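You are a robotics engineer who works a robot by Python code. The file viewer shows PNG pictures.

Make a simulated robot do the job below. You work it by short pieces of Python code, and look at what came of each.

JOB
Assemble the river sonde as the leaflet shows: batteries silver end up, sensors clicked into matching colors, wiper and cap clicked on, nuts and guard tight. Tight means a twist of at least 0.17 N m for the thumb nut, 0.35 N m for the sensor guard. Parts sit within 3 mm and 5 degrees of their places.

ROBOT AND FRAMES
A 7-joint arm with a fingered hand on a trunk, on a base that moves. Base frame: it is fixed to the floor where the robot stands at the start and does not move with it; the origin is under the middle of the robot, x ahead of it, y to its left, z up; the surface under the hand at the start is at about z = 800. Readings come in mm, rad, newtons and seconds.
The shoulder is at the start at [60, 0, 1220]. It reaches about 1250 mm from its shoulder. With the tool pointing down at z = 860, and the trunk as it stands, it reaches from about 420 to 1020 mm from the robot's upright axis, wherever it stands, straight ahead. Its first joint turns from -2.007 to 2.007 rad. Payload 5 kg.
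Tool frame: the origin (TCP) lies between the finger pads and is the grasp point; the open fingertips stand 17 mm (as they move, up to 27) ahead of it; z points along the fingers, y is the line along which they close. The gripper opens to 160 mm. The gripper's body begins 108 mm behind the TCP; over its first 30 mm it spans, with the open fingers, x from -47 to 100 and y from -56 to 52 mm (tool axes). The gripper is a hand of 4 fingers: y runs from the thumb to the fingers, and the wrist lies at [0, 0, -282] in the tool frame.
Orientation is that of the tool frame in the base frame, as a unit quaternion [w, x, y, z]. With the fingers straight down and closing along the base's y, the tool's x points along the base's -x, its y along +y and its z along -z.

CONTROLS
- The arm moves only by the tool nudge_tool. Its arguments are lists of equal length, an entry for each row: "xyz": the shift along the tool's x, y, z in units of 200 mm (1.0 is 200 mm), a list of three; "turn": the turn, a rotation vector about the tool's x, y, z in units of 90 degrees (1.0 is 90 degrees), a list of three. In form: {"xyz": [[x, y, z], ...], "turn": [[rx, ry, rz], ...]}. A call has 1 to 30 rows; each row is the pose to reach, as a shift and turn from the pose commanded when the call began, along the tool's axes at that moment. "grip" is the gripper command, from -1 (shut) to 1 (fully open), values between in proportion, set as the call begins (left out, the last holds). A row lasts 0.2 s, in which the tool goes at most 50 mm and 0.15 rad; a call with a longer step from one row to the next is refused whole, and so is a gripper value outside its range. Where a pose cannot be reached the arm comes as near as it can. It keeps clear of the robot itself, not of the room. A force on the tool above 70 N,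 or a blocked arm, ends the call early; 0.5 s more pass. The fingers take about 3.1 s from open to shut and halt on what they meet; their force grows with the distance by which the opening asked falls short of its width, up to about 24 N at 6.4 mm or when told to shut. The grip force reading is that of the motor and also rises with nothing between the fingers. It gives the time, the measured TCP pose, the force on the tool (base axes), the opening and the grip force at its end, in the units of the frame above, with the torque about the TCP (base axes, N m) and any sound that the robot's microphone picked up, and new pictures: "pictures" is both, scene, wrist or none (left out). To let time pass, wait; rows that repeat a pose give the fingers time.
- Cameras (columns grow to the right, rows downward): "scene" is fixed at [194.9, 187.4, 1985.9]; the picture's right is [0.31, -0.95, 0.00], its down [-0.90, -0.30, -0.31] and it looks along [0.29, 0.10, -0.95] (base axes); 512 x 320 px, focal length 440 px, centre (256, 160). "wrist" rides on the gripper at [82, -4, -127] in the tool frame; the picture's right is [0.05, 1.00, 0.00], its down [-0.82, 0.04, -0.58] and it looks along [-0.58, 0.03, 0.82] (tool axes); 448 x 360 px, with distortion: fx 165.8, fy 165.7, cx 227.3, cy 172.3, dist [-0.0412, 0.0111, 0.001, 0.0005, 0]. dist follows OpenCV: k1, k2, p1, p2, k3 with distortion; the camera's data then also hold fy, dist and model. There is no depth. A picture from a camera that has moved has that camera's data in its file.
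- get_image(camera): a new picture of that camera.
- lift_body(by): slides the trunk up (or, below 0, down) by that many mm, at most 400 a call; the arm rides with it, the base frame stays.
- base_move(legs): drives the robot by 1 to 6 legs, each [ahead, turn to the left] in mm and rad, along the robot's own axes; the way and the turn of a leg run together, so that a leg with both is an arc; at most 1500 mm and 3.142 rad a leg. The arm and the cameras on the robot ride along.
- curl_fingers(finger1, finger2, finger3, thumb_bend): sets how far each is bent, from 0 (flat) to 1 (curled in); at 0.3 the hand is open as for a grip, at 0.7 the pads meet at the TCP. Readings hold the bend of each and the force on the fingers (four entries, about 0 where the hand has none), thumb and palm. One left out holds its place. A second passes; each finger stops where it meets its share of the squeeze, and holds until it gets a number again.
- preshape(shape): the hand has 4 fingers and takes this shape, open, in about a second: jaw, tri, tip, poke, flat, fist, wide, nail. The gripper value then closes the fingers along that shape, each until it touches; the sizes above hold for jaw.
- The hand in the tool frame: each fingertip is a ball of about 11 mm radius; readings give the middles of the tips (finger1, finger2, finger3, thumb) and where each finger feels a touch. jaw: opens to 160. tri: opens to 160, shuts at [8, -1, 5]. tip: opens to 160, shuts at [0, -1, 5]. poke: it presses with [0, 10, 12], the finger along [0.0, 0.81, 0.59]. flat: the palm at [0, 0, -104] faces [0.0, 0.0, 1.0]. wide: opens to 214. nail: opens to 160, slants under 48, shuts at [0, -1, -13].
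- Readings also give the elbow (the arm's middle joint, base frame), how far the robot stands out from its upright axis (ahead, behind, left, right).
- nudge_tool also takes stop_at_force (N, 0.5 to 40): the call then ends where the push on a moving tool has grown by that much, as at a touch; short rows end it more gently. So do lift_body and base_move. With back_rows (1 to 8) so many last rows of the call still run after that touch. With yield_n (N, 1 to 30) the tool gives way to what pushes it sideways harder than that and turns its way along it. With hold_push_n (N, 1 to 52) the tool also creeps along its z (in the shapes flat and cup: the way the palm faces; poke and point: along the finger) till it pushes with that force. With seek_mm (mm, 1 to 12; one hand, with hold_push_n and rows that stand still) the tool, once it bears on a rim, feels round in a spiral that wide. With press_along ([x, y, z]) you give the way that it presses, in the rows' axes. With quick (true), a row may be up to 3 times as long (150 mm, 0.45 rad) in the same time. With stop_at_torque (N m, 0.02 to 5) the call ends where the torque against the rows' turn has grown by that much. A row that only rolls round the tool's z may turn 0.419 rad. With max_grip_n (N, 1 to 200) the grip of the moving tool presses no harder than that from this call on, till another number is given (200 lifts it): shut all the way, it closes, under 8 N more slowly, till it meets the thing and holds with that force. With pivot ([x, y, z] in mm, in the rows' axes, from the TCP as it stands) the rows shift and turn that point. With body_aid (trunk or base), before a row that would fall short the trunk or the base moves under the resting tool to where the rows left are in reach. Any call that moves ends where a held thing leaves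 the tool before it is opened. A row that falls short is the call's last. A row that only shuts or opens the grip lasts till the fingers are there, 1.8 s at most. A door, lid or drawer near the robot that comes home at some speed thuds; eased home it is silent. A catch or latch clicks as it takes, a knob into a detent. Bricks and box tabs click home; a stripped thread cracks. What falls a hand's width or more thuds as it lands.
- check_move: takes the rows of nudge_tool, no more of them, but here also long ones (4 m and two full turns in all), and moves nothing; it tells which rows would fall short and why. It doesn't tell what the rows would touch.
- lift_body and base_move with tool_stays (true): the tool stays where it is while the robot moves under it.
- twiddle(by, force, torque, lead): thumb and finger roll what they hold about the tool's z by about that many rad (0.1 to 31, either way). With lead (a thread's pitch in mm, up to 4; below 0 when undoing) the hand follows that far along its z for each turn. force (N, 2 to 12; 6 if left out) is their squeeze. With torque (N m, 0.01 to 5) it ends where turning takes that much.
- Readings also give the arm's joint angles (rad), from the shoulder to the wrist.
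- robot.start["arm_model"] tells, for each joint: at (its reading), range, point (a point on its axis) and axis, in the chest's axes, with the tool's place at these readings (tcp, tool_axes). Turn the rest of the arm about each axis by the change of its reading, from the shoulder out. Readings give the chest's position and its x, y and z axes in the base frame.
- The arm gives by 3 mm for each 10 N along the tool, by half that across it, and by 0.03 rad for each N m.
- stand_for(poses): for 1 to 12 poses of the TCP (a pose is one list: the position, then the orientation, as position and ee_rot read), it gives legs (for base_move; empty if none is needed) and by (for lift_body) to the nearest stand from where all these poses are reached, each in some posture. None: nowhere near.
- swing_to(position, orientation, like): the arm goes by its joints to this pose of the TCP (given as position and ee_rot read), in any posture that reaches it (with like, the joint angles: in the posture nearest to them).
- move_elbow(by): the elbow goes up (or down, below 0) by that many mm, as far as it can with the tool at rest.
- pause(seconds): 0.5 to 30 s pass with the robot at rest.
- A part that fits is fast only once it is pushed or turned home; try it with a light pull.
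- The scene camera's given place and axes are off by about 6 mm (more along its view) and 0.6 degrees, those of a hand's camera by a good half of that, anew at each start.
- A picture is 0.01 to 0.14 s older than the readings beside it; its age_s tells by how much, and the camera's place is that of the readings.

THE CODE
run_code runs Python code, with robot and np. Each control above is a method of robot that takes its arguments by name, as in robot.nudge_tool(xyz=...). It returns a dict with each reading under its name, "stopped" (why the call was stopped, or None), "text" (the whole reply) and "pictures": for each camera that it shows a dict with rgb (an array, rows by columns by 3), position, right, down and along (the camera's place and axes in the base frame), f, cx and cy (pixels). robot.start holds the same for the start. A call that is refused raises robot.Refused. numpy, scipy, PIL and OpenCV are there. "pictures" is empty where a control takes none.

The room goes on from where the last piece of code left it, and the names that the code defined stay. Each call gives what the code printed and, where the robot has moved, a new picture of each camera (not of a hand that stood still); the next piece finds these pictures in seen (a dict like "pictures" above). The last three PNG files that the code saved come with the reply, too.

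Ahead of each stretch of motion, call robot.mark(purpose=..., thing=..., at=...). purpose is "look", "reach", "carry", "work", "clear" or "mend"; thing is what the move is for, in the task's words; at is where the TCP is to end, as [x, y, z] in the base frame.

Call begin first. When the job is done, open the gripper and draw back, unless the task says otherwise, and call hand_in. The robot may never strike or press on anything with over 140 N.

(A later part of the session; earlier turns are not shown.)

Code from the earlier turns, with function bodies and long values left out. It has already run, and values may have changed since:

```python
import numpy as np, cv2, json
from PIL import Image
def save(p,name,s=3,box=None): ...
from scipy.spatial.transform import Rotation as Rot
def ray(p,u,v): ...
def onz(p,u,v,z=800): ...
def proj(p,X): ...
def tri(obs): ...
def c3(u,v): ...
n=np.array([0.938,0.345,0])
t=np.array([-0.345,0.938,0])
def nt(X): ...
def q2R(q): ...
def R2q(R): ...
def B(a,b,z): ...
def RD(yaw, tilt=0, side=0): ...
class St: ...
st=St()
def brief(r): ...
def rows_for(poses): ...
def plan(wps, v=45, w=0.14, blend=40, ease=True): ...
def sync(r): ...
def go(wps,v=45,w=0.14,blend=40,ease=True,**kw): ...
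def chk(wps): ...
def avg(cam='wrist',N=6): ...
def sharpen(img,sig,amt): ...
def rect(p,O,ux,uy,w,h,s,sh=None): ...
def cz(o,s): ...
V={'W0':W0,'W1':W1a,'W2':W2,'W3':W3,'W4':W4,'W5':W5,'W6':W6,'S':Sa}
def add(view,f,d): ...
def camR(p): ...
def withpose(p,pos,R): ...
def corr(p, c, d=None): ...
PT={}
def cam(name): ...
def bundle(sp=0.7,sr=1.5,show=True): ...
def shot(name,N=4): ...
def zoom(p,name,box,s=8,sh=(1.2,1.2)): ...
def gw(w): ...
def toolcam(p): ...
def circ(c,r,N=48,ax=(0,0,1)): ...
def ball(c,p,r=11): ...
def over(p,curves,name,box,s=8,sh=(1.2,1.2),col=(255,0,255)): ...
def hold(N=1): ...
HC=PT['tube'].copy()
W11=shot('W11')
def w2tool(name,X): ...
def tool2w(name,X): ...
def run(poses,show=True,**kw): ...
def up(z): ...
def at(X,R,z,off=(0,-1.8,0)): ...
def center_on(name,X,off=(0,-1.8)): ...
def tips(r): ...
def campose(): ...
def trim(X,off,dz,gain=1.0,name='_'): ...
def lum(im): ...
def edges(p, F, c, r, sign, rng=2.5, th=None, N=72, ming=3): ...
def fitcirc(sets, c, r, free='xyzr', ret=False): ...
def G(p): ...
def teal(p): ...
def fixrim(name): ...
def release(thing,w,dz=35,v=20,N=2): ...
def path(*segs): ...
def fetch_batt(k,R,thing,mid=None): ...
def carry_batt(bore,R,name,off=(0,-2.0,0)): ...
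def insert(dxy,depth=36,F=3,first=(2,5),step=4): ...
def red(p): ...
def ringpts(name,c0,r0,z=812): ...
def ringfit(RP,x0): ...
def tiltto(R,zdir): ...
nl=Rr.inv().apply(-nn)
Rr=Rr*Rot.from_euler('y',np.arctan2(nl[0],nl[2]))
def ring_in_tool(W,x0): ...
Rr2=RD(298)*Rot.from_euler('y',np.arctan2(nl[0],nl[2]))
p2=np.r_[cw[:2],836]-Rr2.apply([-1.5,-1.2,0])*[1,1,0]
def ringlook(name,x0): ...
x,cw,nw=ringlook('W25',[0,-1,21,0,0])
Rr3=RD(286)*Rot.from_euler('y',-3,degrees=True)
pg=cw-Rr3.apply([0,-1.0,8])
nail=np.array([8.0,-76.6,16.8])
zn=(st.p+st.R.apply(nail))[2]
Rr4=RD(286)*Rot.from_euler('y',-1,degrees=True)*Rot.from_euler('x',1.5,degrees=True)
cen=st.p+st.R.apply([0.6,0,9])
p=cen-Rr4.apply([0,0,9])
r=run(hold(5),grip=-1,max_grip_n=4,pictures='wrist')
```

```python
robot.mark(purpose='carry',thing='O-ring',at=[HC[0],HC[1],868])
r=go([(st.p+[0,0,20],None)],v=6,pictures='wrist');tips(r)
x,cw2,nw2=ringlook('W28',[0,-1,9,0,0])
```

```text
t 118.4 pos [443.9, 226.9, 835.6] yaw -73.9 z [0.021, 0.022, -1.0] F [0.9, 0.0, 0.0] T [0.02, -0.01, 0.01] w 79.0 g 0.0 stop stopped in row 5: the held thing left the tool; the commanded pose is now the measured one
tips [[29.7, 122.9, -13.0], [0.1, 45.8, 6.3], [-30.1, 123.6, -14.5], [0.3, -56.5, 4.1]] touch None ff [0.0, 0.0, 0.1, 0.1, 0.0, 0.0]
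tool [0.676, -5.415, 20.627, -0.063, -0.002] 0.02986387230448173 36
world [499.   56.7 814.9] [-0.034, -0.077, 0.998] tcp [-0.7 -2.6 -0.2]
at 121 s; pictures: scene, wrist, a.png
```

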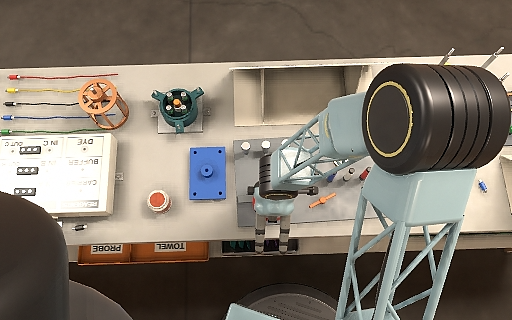

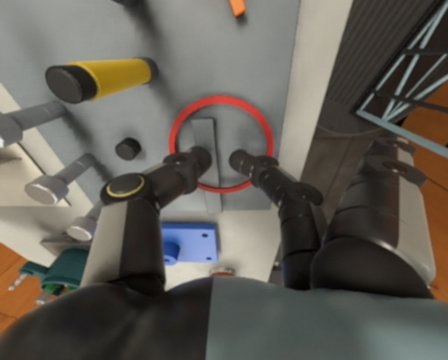

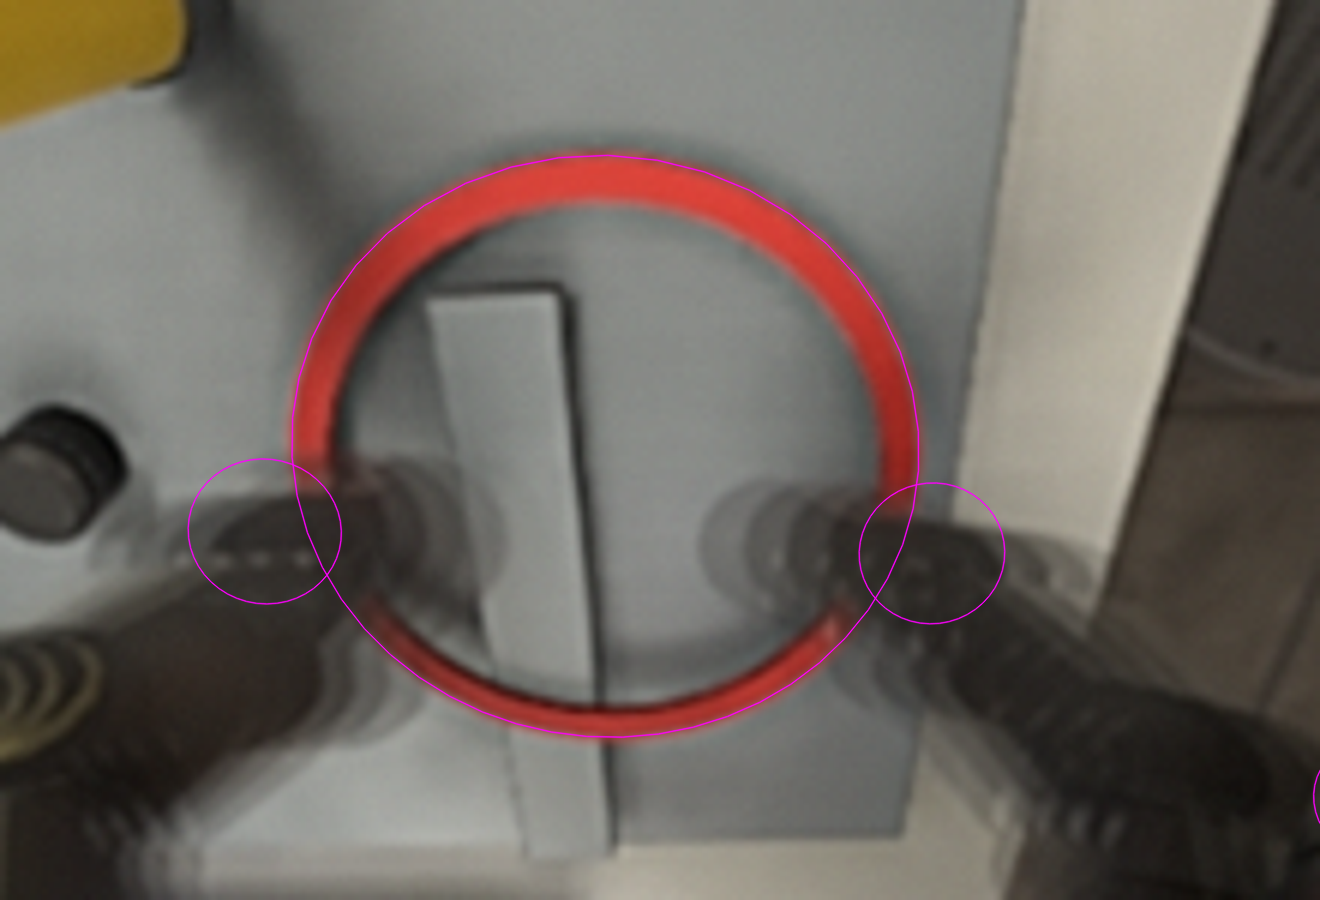

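```python
def unwrap(name,c0,z,r1,r2,a1,a2,s=12,sh=(1.2,1.2)):
    p=cam(name);rs=np.arange(r1,r2,1/s);th=np.radians(np.arange(a1,a2,.15))
    X=np.r_[c0[:2],z]+rs[:,None,None]*(np.cos(th)[None,:,None]*n+np.sin(th)[None,:,None]*t)
    uv=proj(p,X.reshape(-1,3)).astype(np.float32).reshape(len(rs),len(th),2)
    return cv2.remap(sharpen(p['rgb'],*sh),uv[...,0],uv[...,1],cv2.INTER_CUBIC)
c0=np.r_[PT['tube'][:2],863];r0=41
for it in range(2):
    sets=[(cam(k),edges(cam(k),G(V[k]),c0,r0,+1)) for k in ('W4','W5','W6','W11')]
    c0,r0,e,N=fitcirc(sets,c0,r0)
RIM=(c0,r0);print(nt(c0),r0)
import matplotlib;matplotlib.use('Agg');import matplotlib.pyplot as plt
fig,ax=plt.subplots(2,1,figsize=(12,10))
for k,a in (('W5',90),('W6',150),('W6',210),('W11',150),('W11',210),('W14',135),('W16',230),('W18',230),('W18',150),('W18',330),('W15',135),('W15',230),('W4',10)):
    fixrim(k) if k in('W14','W16','W18','W15') else None
    p=cam(k);e=np.cos(np.radians(a))*n+np.sin(np.radians(a))*t
    im=unwrap(k,c0,c0[2],36,60,a-12,a+12,10,(1,0));pr=im[...,1].mean(1)
    tn=((p['position']-c0)@e-45)/(p['position'][2]-c0[2])
    ax[0 if tn>0.1 else 1].plot(np.arange(36,60,.1),pr,label='%s %d tan %.2f'%(k,a,tn))
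for a in ax:a.legend();a.grid();a.set_xticks(range(36,61))
plt.savefig('a.png')
```

```text
[779.7 311.1 863.4] 40.79602269717035
Traceback (most recent call last):
  File "code52", line 12, in <module>
    import matplotlib;matplotlib.use('Agg');import matplotlib.pyplot as plt
    ^^^^^^^^^^^^^^^^^
ModuleNotFoundError: No module named 'matplotlib'
at 121 s; pictures: none, as the robot has not moved
```

```python
strips=[]
for k,a in (('W5',90),('W6',150),('W11',150),('W11',215),('W14',135),('W16',230),('W4',10),('W18',230),('W18',150),('W18',330),('W15',135),('W15',230),('W5',160),('W5',20)):
    p=cam(k);e=np.cos(np.radians(a))*n+np.sin(np.radians(a))*t
    im=unwrap(k,c0,c0[2],32,60,a-7.5,a+7.5,30,(1.2,1.5));im=np.clip(im.astype(float)*1.6,0,255).astype(np.uint8).copy()
    tn=((p['position']-c0)@e-45)/(p['position'][2]-c0[2])
    cv2.putText(im,'%s'%k,(2,15),0,.5,(255,255,0));cv2.putText(im,'%.2f'%tn,(2,35),0,.5,(255,255,0));strips.append(im)
im=np.hstack(strips)
for r_ in range(34,60,2):
    y=(r_-32)*30;im[y,::6]=(255,0,255);cv2.putText(im,str(r_),(0,y),0,.5,(255,255,0))
Image.fromarray(im).save('a.png')
```

```text
at 121 s; pictures: a.png
```

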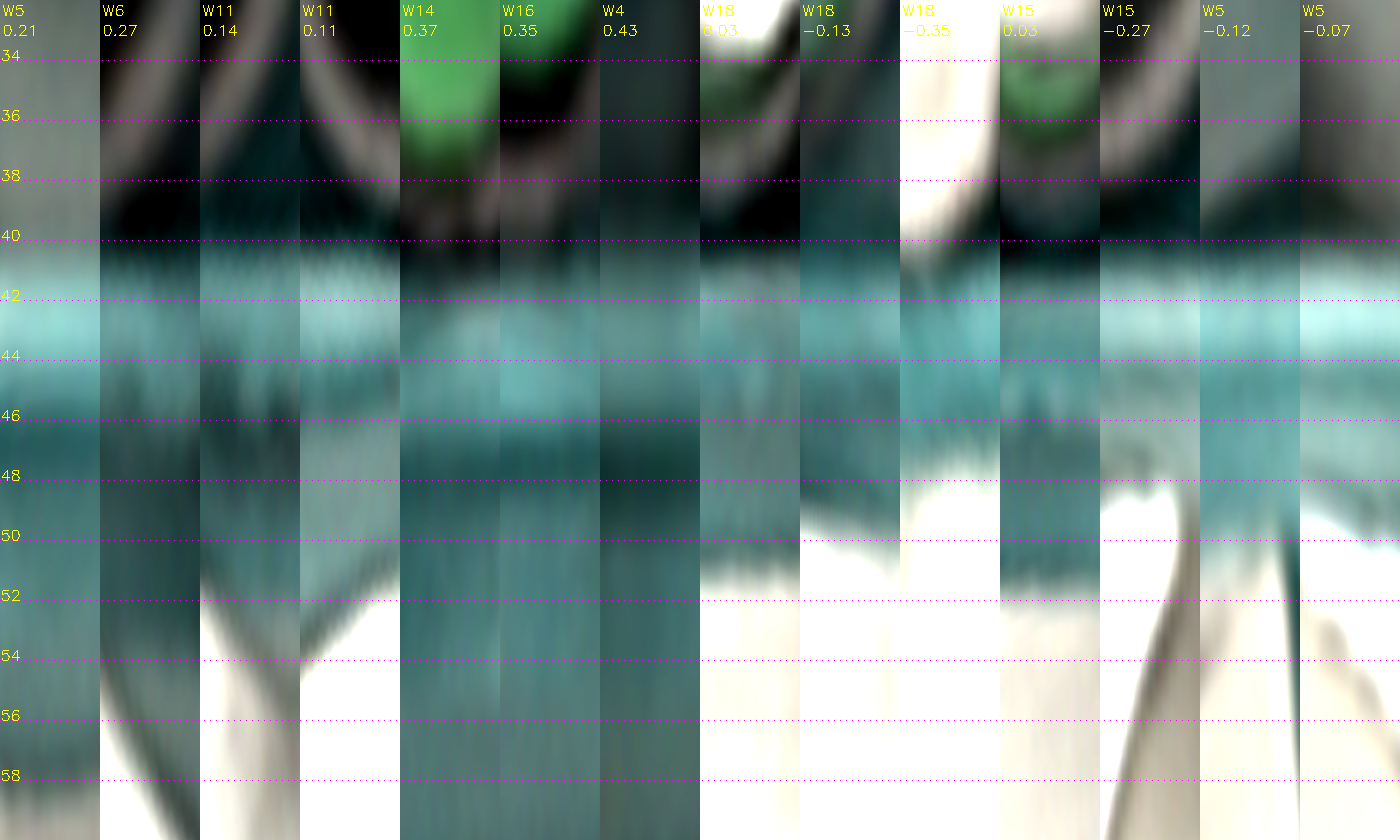

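```python
def onx(p,u,v,x):
    o,d=ray(p,u,v);return o+d*(x-o[0])/d[0]
tc=toolcam(W11)
for k,uv,xx in (('thumb dist',(183,159.5),14),('thumb prox',(127,185),17),('fing dist',(268.5,162),12),('fing mid',(313,192),13)):
    print(k,onx(tc,*uv,xx-2),onx(tc,*uv,xx),onx(tc,*uv,xx+2))
Wn=avg('wrist',3);zoom(Wn,'a.png',(90,100,350,260),6)
zoom(robot.get_image(camera='scene')['pictures']['scene'],'b.png',(220,140,340,260),8,(1,0))
```

```text
thumb dist [ 12.  -33.4 -16.1] [ 14.  -32.5 -19.4] [ 16.  -31.5 -22.7]
thumb prox [ 15.  -58.1 -52.2] [ 17.  -56.4 -54.5] [ 19.  -54.6 -56.8]
fing dist [ 10.   34.5 -11.1] [ 12.   33.5 -14.4] [ 14.   32.4 -17.8]
fing mid [ 11.   55.8 -47.4] [ 13.   54.1 -49.8] [ 15.   52.4 -52.1]
at 121 s; pictures: a.png, b.png
```

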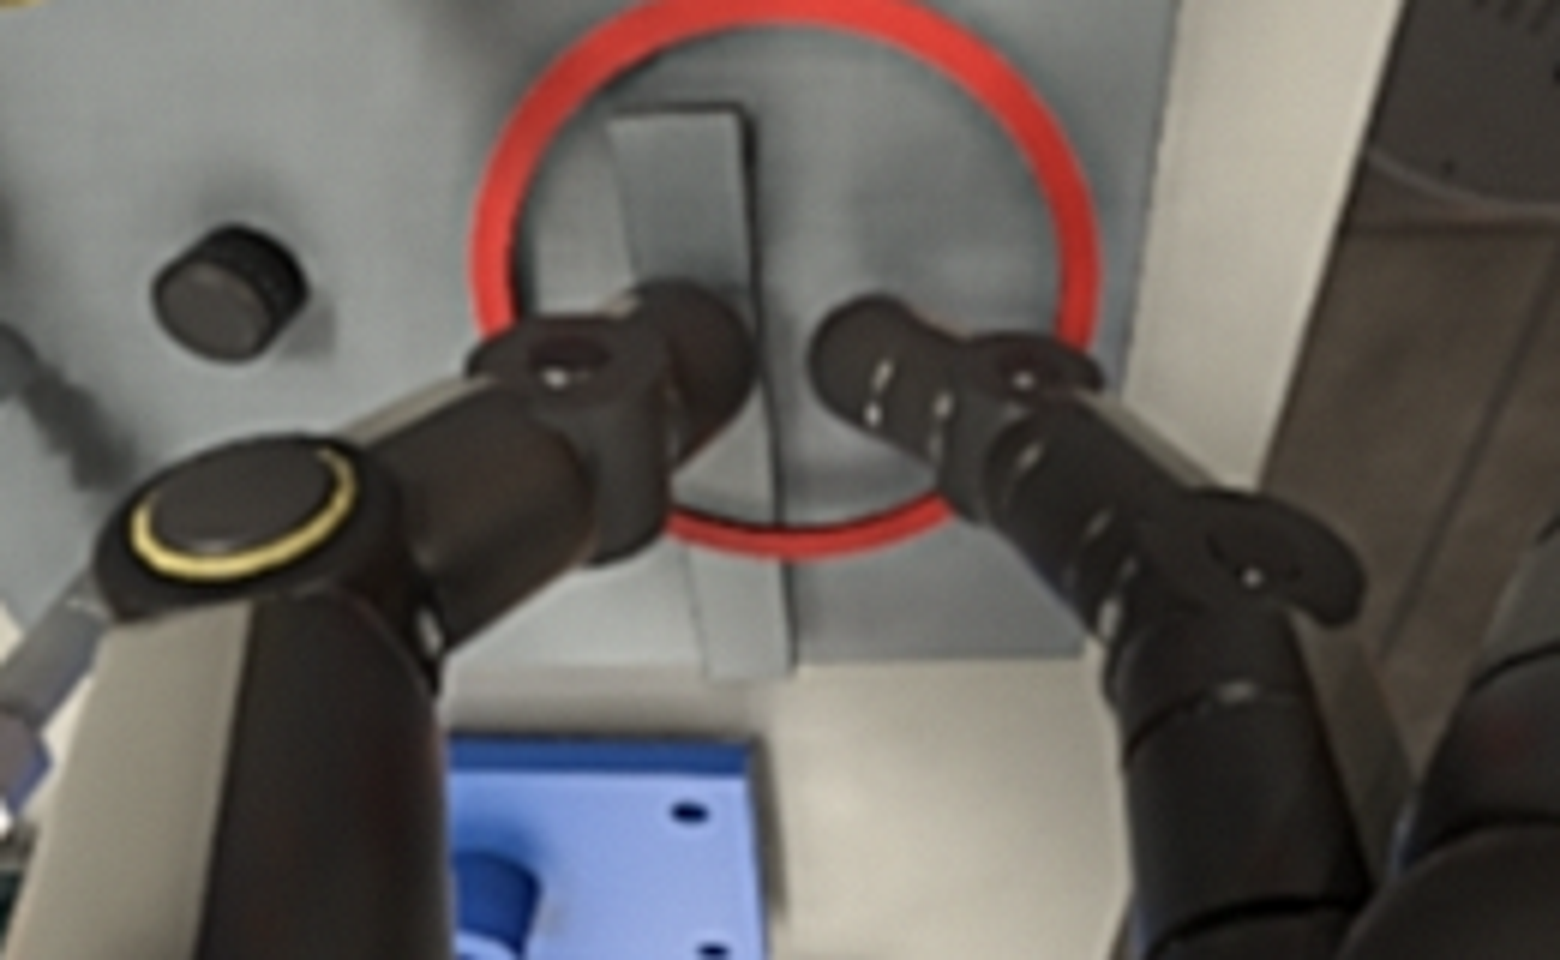

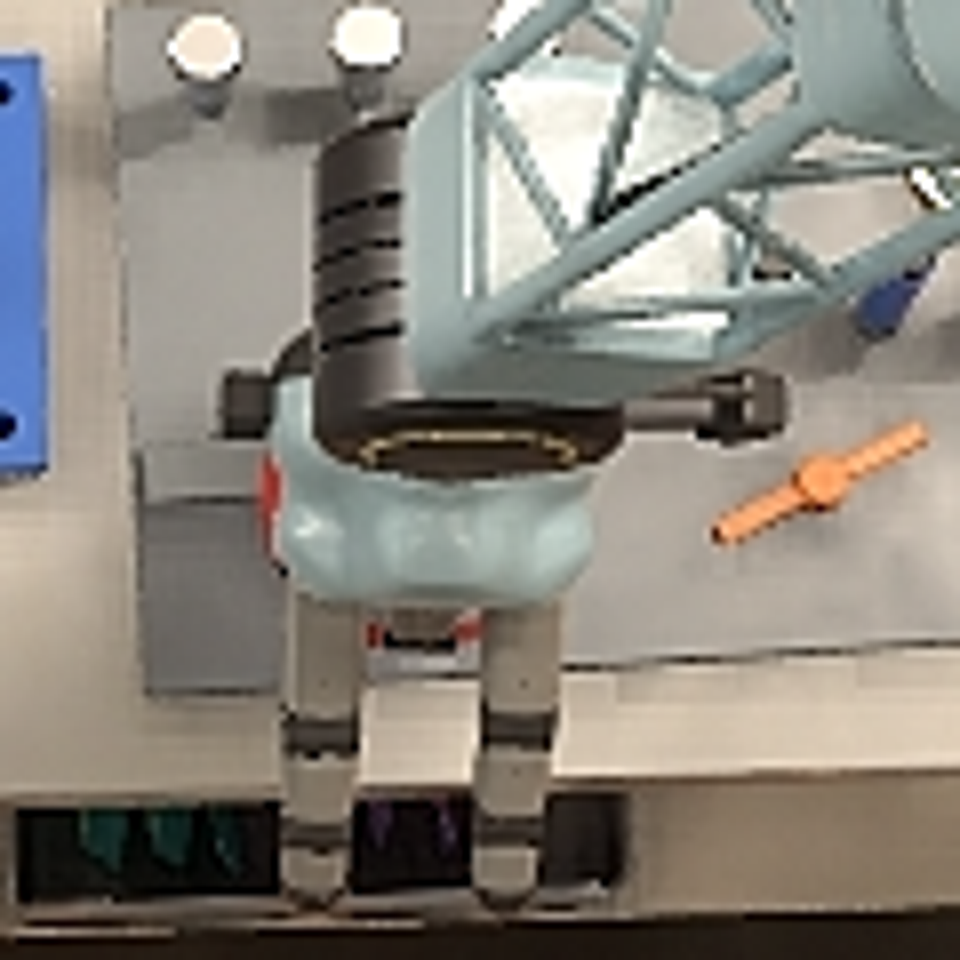

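```python
RC=cw2.copy();RN=nw2/np.linalg.norm(nw2)
def ringpt(a,rad=48.6):
    e=np.cos(np.radians(a))*n+np.sin(np.radians(a))*t;X=RC+rad*e;X[2]=RC[2]-(rad*e@RN)/RN[2];return X
Xs=ringpt(104);print(nt(Xs))
Rn=RD(214.2)
pa=at(Xs,Rn,860,(0,-1,0))
robot.mark(purpose='mend',thing='O-ring',at=np.r_[pa[:2],816].tolist())
r=go([(st.p+[0,0,18],RD(280)),(pa,Rn)],v=25,grip=gw(40));tips(r)
r=robot.preshape(shape='nail');tips(r)
r=run(plan([(np.r_[pa[:2],840],Rn)],v=1.6,ease=False),grip=gw(18),max_grip_n=200,pictures='wrist');tips(r)
```

```text
[487.2 103.8 818.1]
t 123.5 pos [421.3, 265.6, 860.6] yaw -146.0 z [0.001, -0.002, -1.0] F [0.6, -0.2, 0.5] T [-0.02, 0.0, -0.01] w 39.6 g 0.1 stop None
tips [[29.7, 122.9, -13.0], [0.3, 29.9, 5.2], [-30.3, 123.5, -15.5], [-0.1, -33.5, 4.0]] touch None ff [0.1, 0.1, 0.0, 0.0, 0.0, 0.0]
tips [[29.7, 122.9, -13.0], [-0.4, 89.3, 7.6], [-30.3, 123.5, -15.5], [0.3, -87.9, 5.7]] touch None ff [0.0, 0.0, 0.1, 0.0, 0.0, 0.0]
t 127.5 pos [421.2, 265.3, 839.9] yaw -145.8 z [0.0, 0.0, -1.0] F [0.0, -0.8, 0.3] T [-0.01, 0.02, -0.04] w 21.7 g 4.2 stop None
tips [[29.7, 122.9, -13.0], [0.4, 19.8, -11.4], [-30.3, 123.5, -15.5], [0.1, -25.2, -13.5]] touch None ff [0.0, 0.1, 0.0, 0.0, 0.1, 0.0]
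at 127 s; pictures: scene, wrist
```

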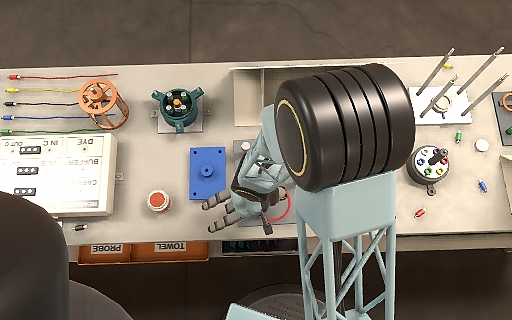

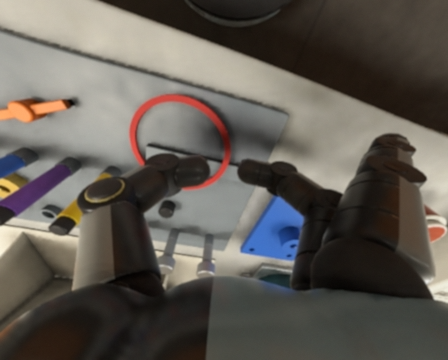

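```python
W29=shot('W29');x0=np.r_[w2tool('W29',RC),0,0];x,e,N=ring_in_tool(W29,x0);print(x0,x.round(3).tolist(),e,N)
tc=toolcam(W29);over(tc,[ball(c,tc) for c in st.r['fingertips']]+[circ(x[:3],51.6,ax=[x[3],x[4],1])],'a.png',(120,85,330,225),7)
zoom(W29,'b.png',(150,135,300,205),10)
```

```text
[ -1.  -48.6  25.8   0.    0. ] [-0.463, -47.337, 24.948, -0.045, 0.069] 0.08046916865710685 36
at 127 s; pictures: a.png, b.png
```

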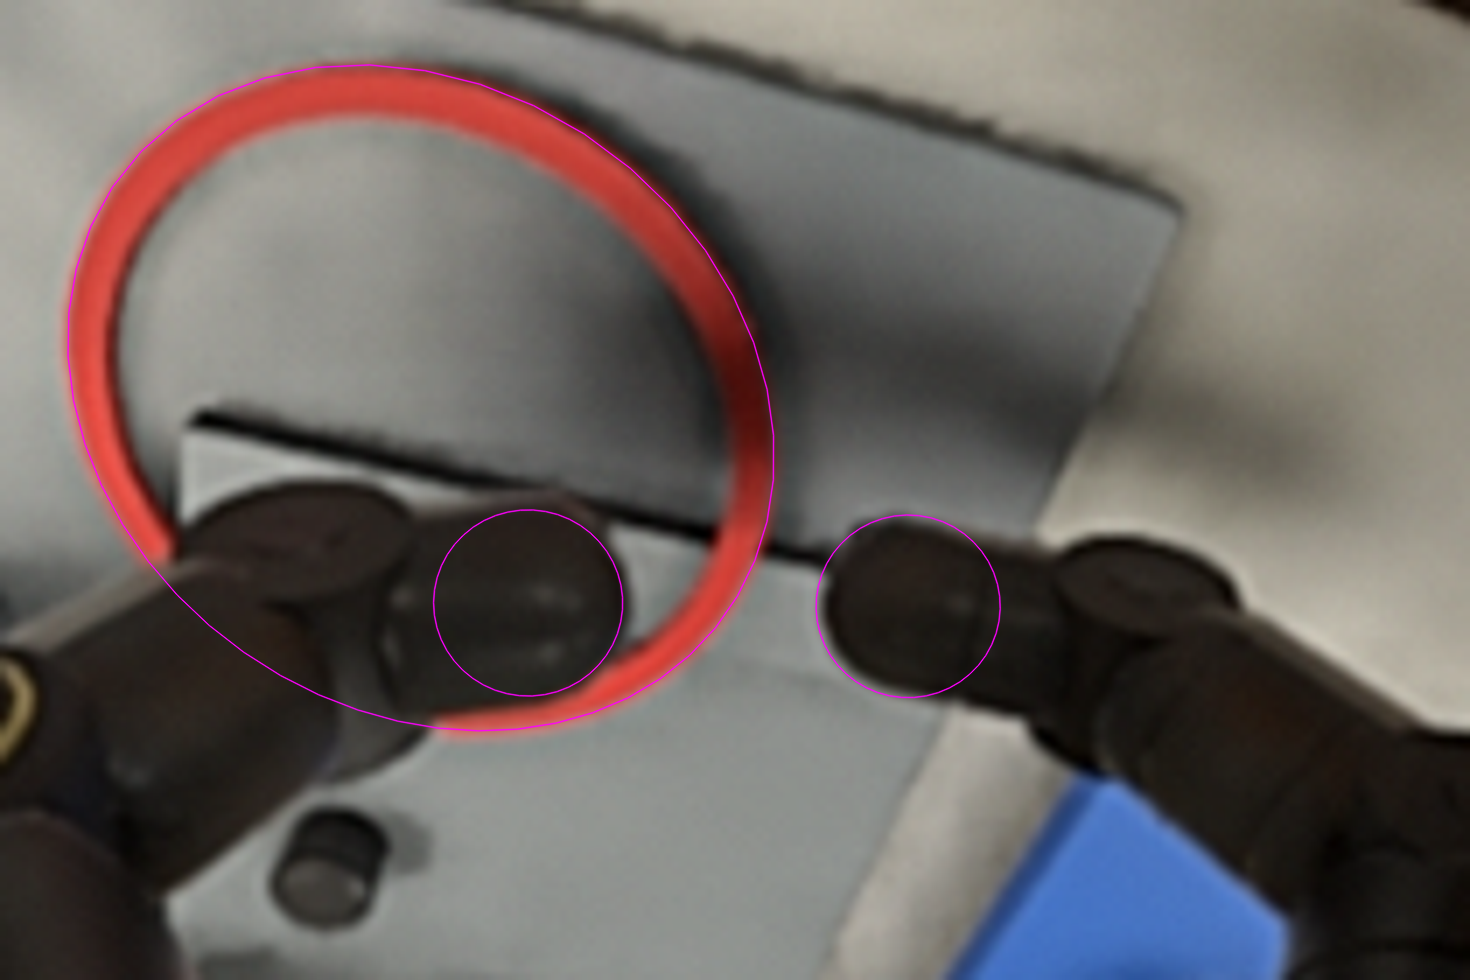

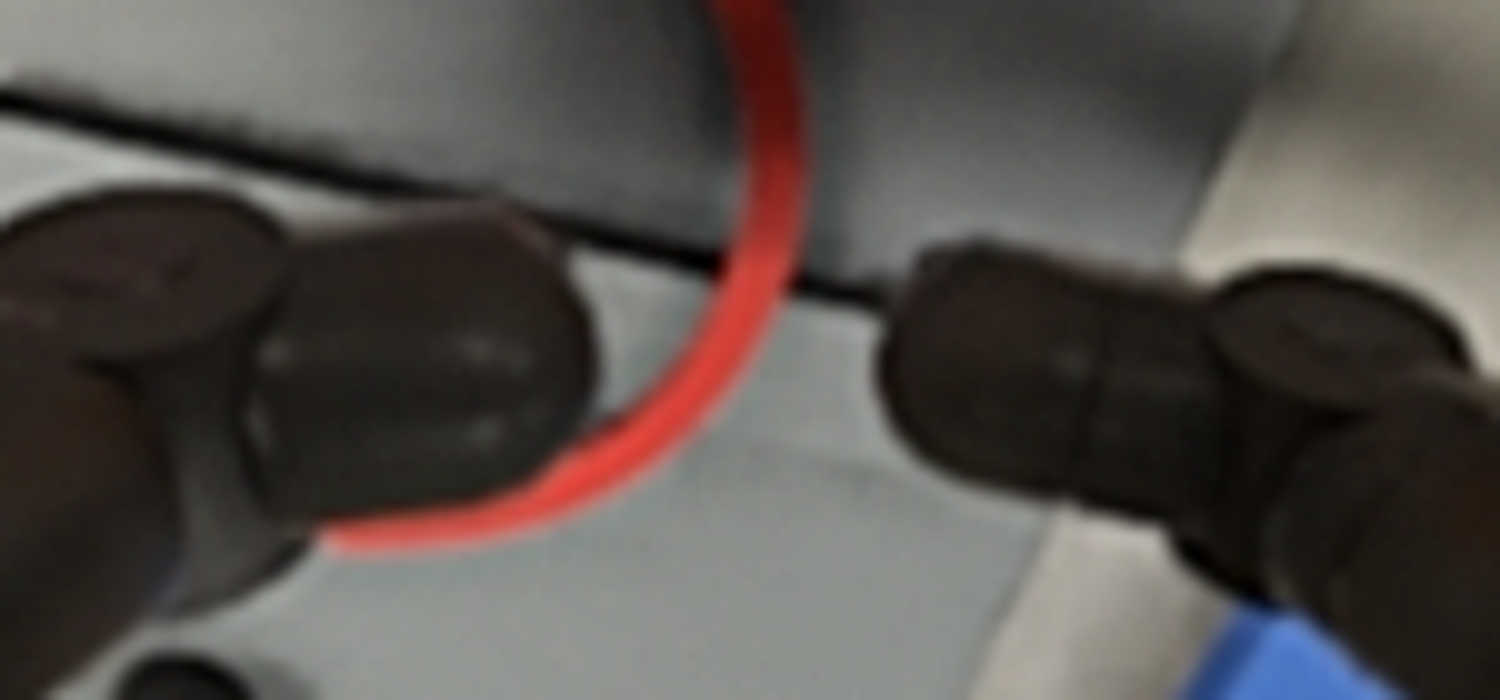

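```python
p=st.p+st.R.apply([0,2.2,0])
robot.mark(purpose='reach',thing='O-ring',at=[p[0],p[1],809])
go([(np.r_[p[:2],815],None)],v=9,show=False)
r=run([(np.r_[p[:2],z],st.R) for z in (813,811.5,810,809,808,807,806,805)],stop_at_force=3,pictures='wrist');tips(r)
W30=shot('W30');x0=np.r_[w2tool('W30',RC),x[3:]];x,e,N=ring_in_tool(W30,x0);print(x0,x.round(3).tolist(),e,N)
tc=toolcam(W30);over(tc,[ball(c,tc) for c in st.r['fingertips']]+[circ(x[:3],51.6,ax=[x[3],x[4],1])],'a.png',(100,85,310,245),7)
```

```text
t 130.9 pos [417.7, 266.4, 807.5] yaw -145.8 z [0.001, -0.002, -1.0] F [-2.3, 0.4, 1.3] T [-0.03, -0.06, -0.04] w 17.6 g 0.1 stop stopped in row 8: the force on the tool changed by as much as was asked; the commanded pose now lies on the row's line, as far along as the tool got
tips [[30.3, 122.9, -12.1], [0.5, 19.5, -12.2], [-30.3, 125.1, -14.3], [-0.1, -22.0, -14.0]] touch [None, None, None, [-8.0, -46.2, -8.7]] ff [0.1, 0.0, 0.1, 0.1, 1.5, 0.1]
[ -2.6 -51.2  -8.4  -0.    0.1] [-2.093, -49.339, -8.172, -0.043, 0.069] 0.05551689230640733 38
at 131 s; pictures: scene, wrist, a.png
```

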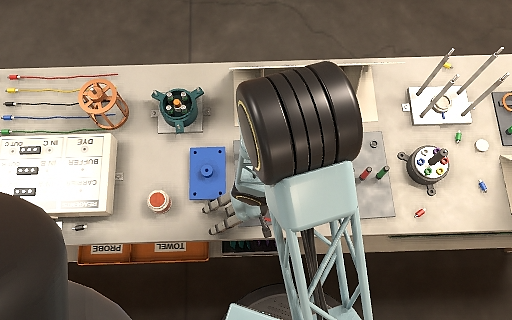

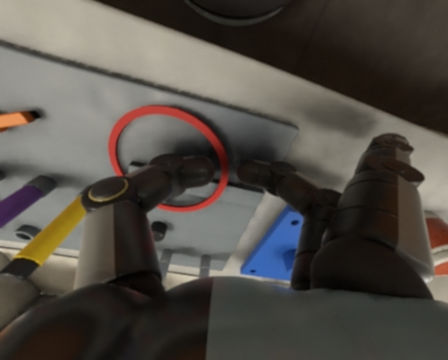

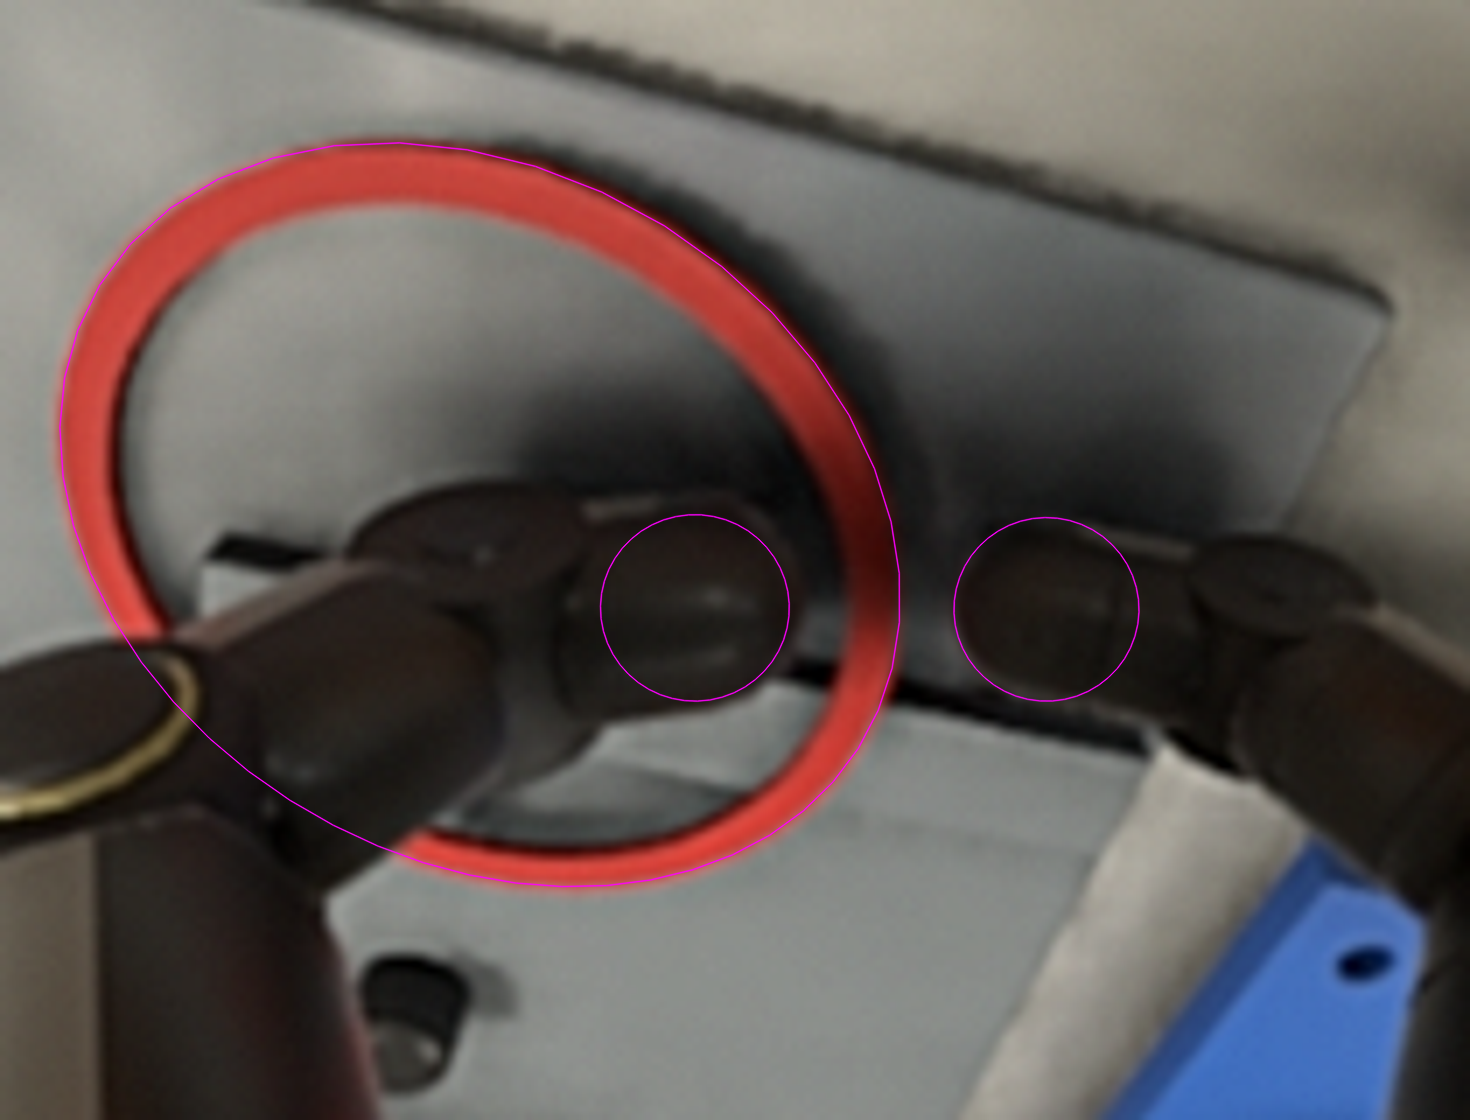

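```python
r=run(hold(2),grip=-1,max_grip_n=8,pictures='wrist');tips(r)
W31=shot('W31');x,e,N=ring_in_tool(W31,x);print(x.round(3).tolist(),e,N)
robot.mark(purpose='carry',thing='O-ring',at=B(828,311,866).tolist())
r=go([(st.p+[0,0,22],None)],v=7,pictures='wrist');tips(r)
W32=shot('W32',2);x,e,N=ring_in_tool(W32,x);print(x.round(3).tolist(),e,N)
tc=toolcam(W32);over(tc,[ball(c,tc) for c in st.r['fingertips']]+[circ(x[:3],51.6,ax=[x[3],x[4],1])],'a.png',(100,85,310,245),7)
```

```text
t 132.8 pos [417.7, 266.6, 807.6] yaw -145.7 z [-0.001, 0.002, -1.0] F [-1.5, 1.6, 1.9] T [0.22, 0.1, 0.04] w 2.3 g 7.8 stop None
tips [[30.5, 109.4, -3.0], [0.0, 10.0, -13.0], [-30.3, 108.3, -2.1], [0.6, -13.8, -14.3]] touch [[30.5, 110.1, 6.9], [-0.4, 0.8, -12.3], [-30.1, 107.9, 6.9], [0.0, -3.6, -11.7]] ff [0.3, 5.3, 1.4, 0.0, 5.4, 0.0]
[-1.825, -50.114, -8.294, -0.032, 0.072] 0.057454502929296325 35
t 134.2 pos [419.0, 267.1, 829.5] yaw -145.8 z [0.001, 0.002, -1.0] F [-0.2, -0.6, 0.1] T [0.05, -0.01, -0.02] w 2.1 g 8.1 stop None
tips [[30.0, 94.1, 4.8], [-0.6, 8.7, -12.6], [-29.7, 100.0, 1.8], [0.6, -13.8, -14.3]] touch [None, [0.5, 2.0, -10.9], None, [0.2, -4.1, -10.8]] ff [0.0, 5.2, 0.0, 0.0, 5.0, 0.0]
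[-1.954, -49.477, -2.889, -0.043, 0.183] 0.07147845133044228 35
at 134 s; pictures: scene, wrist, a.png
```

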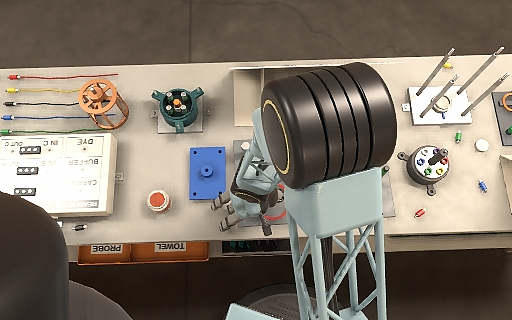

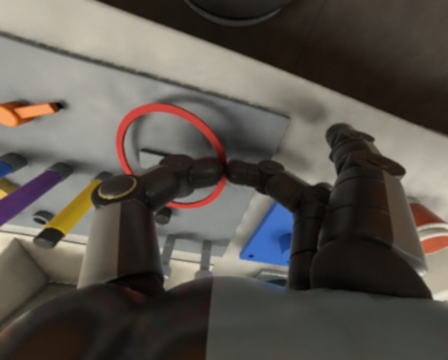

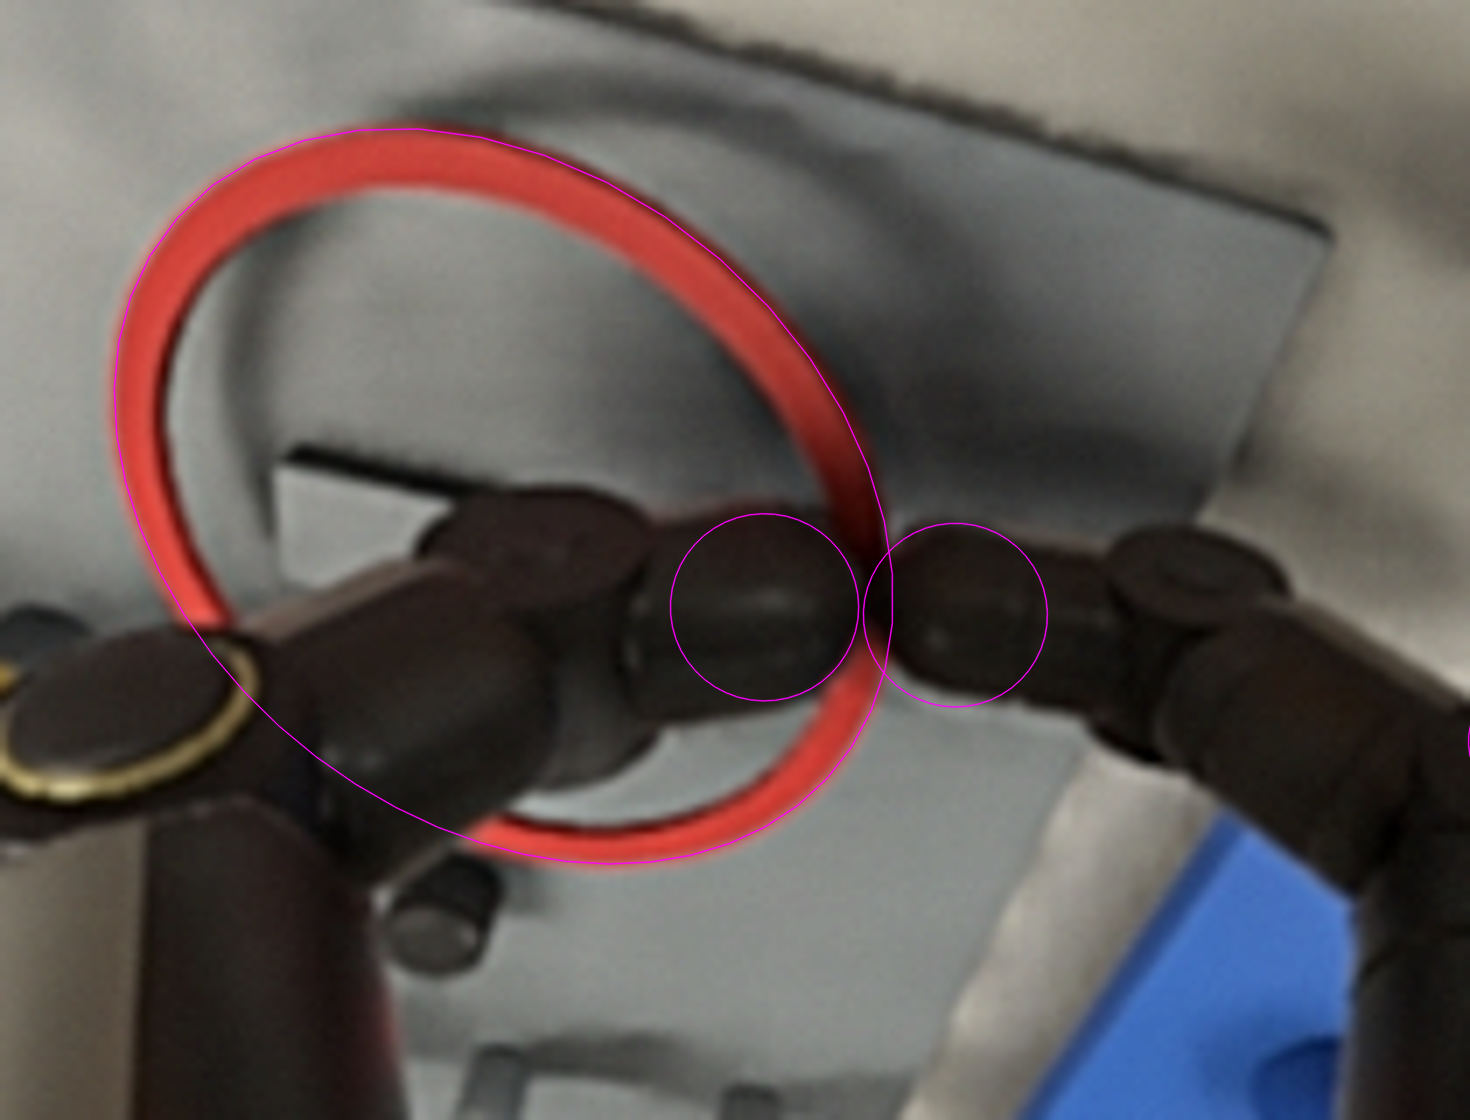

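```python
HC=RIM[0].copy()
def ring_pose(x,tilt_deg,zc,yaw=110,dn=0):
    # tool pose that puts the held ring (x: centre, normal in tool) over the housing, its robot-side edge lower by tilt
    R=RD(yaw);nt_=np.array([x[3],x[4],1]);nt_/=np.linalg.norm(nt_)
    want=-(np.array([0,0,1.])*np.cos(np.radians(tilt_deg))-n*np.sin(np.radians(tilt_deg)))
    cur=R.apply(nt_);ax=np.cross(cur,want);s=np.linalg.norm(ax)
    R=Rot.from_rotvec(ax/s*np.arcsin(s))*R
    return np.r_[HC[:2],zc]+dn*n-R.apply(x[:3]),R
ph,Rh=ring_pose(x,6,905);print(nt(ph),Rh.apply([0,0,1]).round(3).tolist())
wp=[(up(925),RD(208)),(B(680,275,935),RD(150)),(ph+[0,0,25],Rh),(ph,Rh)]
chk(wp)
r=go(wp,v=32,w=.11,blend=30,pictures='wrist');tips(r)
W33=shot('W33',2);x,e,N=ring_in_tool(W33,x);print(x.round(3).tolist(),e,N)
print(fixrim('W33'))
tc=toolcam(W33);over(tc,[circ(x[:3],48.6,ax=[x[3],x[4],1]),w2tool('W33',circ(*RIM))],'a.png',(90,75,290,235),7)
```

```text
[828.8 313.3 898.5] [-0.086, 0.014, -0.996]
every row is in reach
fingertips at the last pose, as now bent (base frame): [[747.0, 639.0, 888.0], [679.0, 581.0, 911.0], [774.0, 585.0, 888.0], [658.0, 573.0, 914.0]]
t 139.0 pos [670.1, 579.8, 900.1] yaw 110.5 z [-0.085, 0.015, -0.996] F [0.8, 0.1, -0.1] T [0.01, 0.0, 0.02] w 1.1 g 8.1 stop None
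tips [[30.0, 94.1, 4.8], [-0.4, 10.9, -12.8], [-30.4, 95.1, 4.2], [0.6, -13.8, -14.3]] touch [None, [-0.7, 1.9, -10.0], None, [0.4, -4.3, -9.3]] ff [0.1, 5.4, 0.1, 0.0, 4.8, 0.0]
[-2.281, -47.019, 6.214, -0.043, 0.368] 0.09528104333463361 36
(array([ 0.6, -0.5]), (0.7954842168955203, 48))
at 139 s; pictures: scene, wrist, a.png
```

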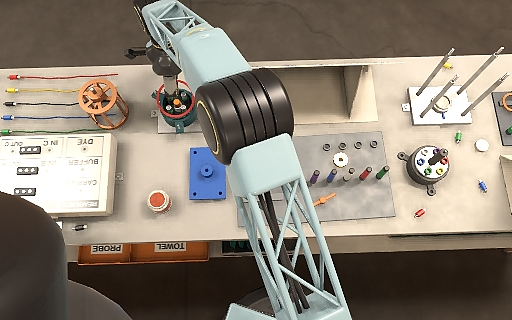

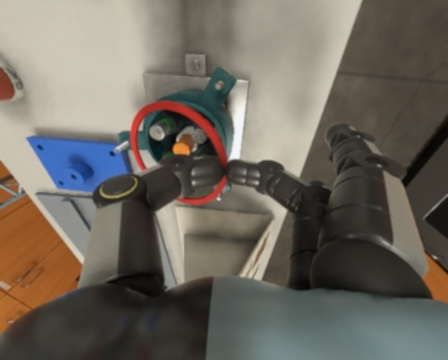

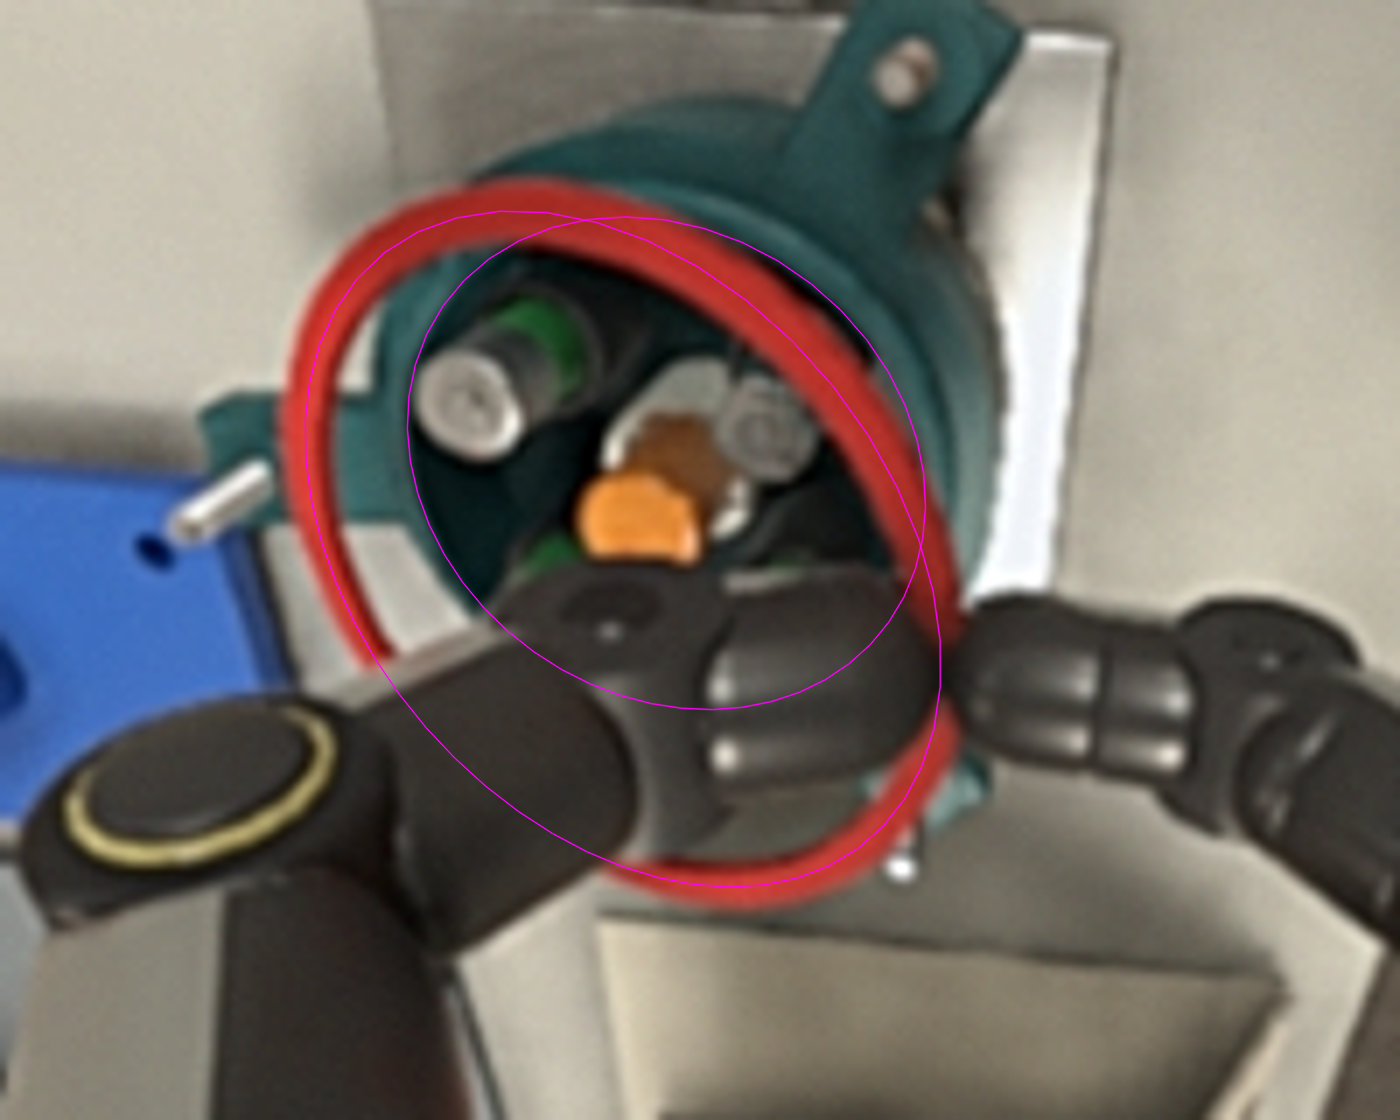

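```python
def hinge(x):
    nn=np.array([x[3],x[4],1]);nn/=np.linalg.norm(nn);e=np.array([0,1.,0]);e-=nn*(e@nn);e/=np.linalg.norm(e);return x[:3]+48.6*e
hg=hinge(x);print(hg)
Rt=RD(110.2)*Rot.from_euler('x',15,degrees=True)*Rot.from_euler('y',2.4,degrees=True)
print(nt(Rt.apply([0,0,1])).round(3).tolist(),nt(Rt.apply([x[3],x[4],1])).round(3).tolist(),nt(Rt.apply(x[:3]-hg)))
def hpose(r_,z,R,dt=0): return np.r_[HC[:2],z]+r_*n+dt*t-R.apply(hg)
dt=-(Rt.apply(x[:3]-hg)@t);print(dt)
r=go([(hpose(44,893,Rt,dt),Rt),(hpose(44.3,880,Rt,dt),Rt)],v=7,w=.06,blend=5,pictures='wrist');tips(r)
W34=shot('W34',1);x,e,N=ring_in_tool(W34,x);print(x.round(3).tolist(),e,N)
tc=toolcam(W34);over(tc,[circ(x[:3],48.6,ax=[x[3],x[4],1]),w2tool('W34',circ(*RIM))]+[w2tool('W34',PT[k]) for k in ('sN','sFP','sFM')],'a.png',(90,65,290,235),7)
```

```text
[ -1.6  -1.4 -10.5]
[-0.258, 0.042, -0.965] [0.096, -0.001, -1.062] [-48.4  -0.   -4.4]
0.018049267206326075
t 140.6 pos [663.2, 576.6, 870.8] yaw 109.7 z [-0.253, -0.05, -0.966] F [0.2, -0.3, 0.4] T [0.01, 0.04, -0.02] w 1.1 g 8.3 stop None
tips [[30.0, 94.1, 4.8], [-0.4, 10.9, -12.8], [-30.4, 95.1, 4.2], [-0.4, -13.0, -14.5]] touch [None, [-0.1, 2.0, -10.3], None, [0.7, -3.8, -8.9]] ff [0.1, 5.3, 0.1, 0.1, 4.7, 0.1]
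[-2.35, -46.635, 6.833, -0.038, 0.384] 0.14533057451369302 35
at 141 s; pictures: scene, wrist, a.png
```

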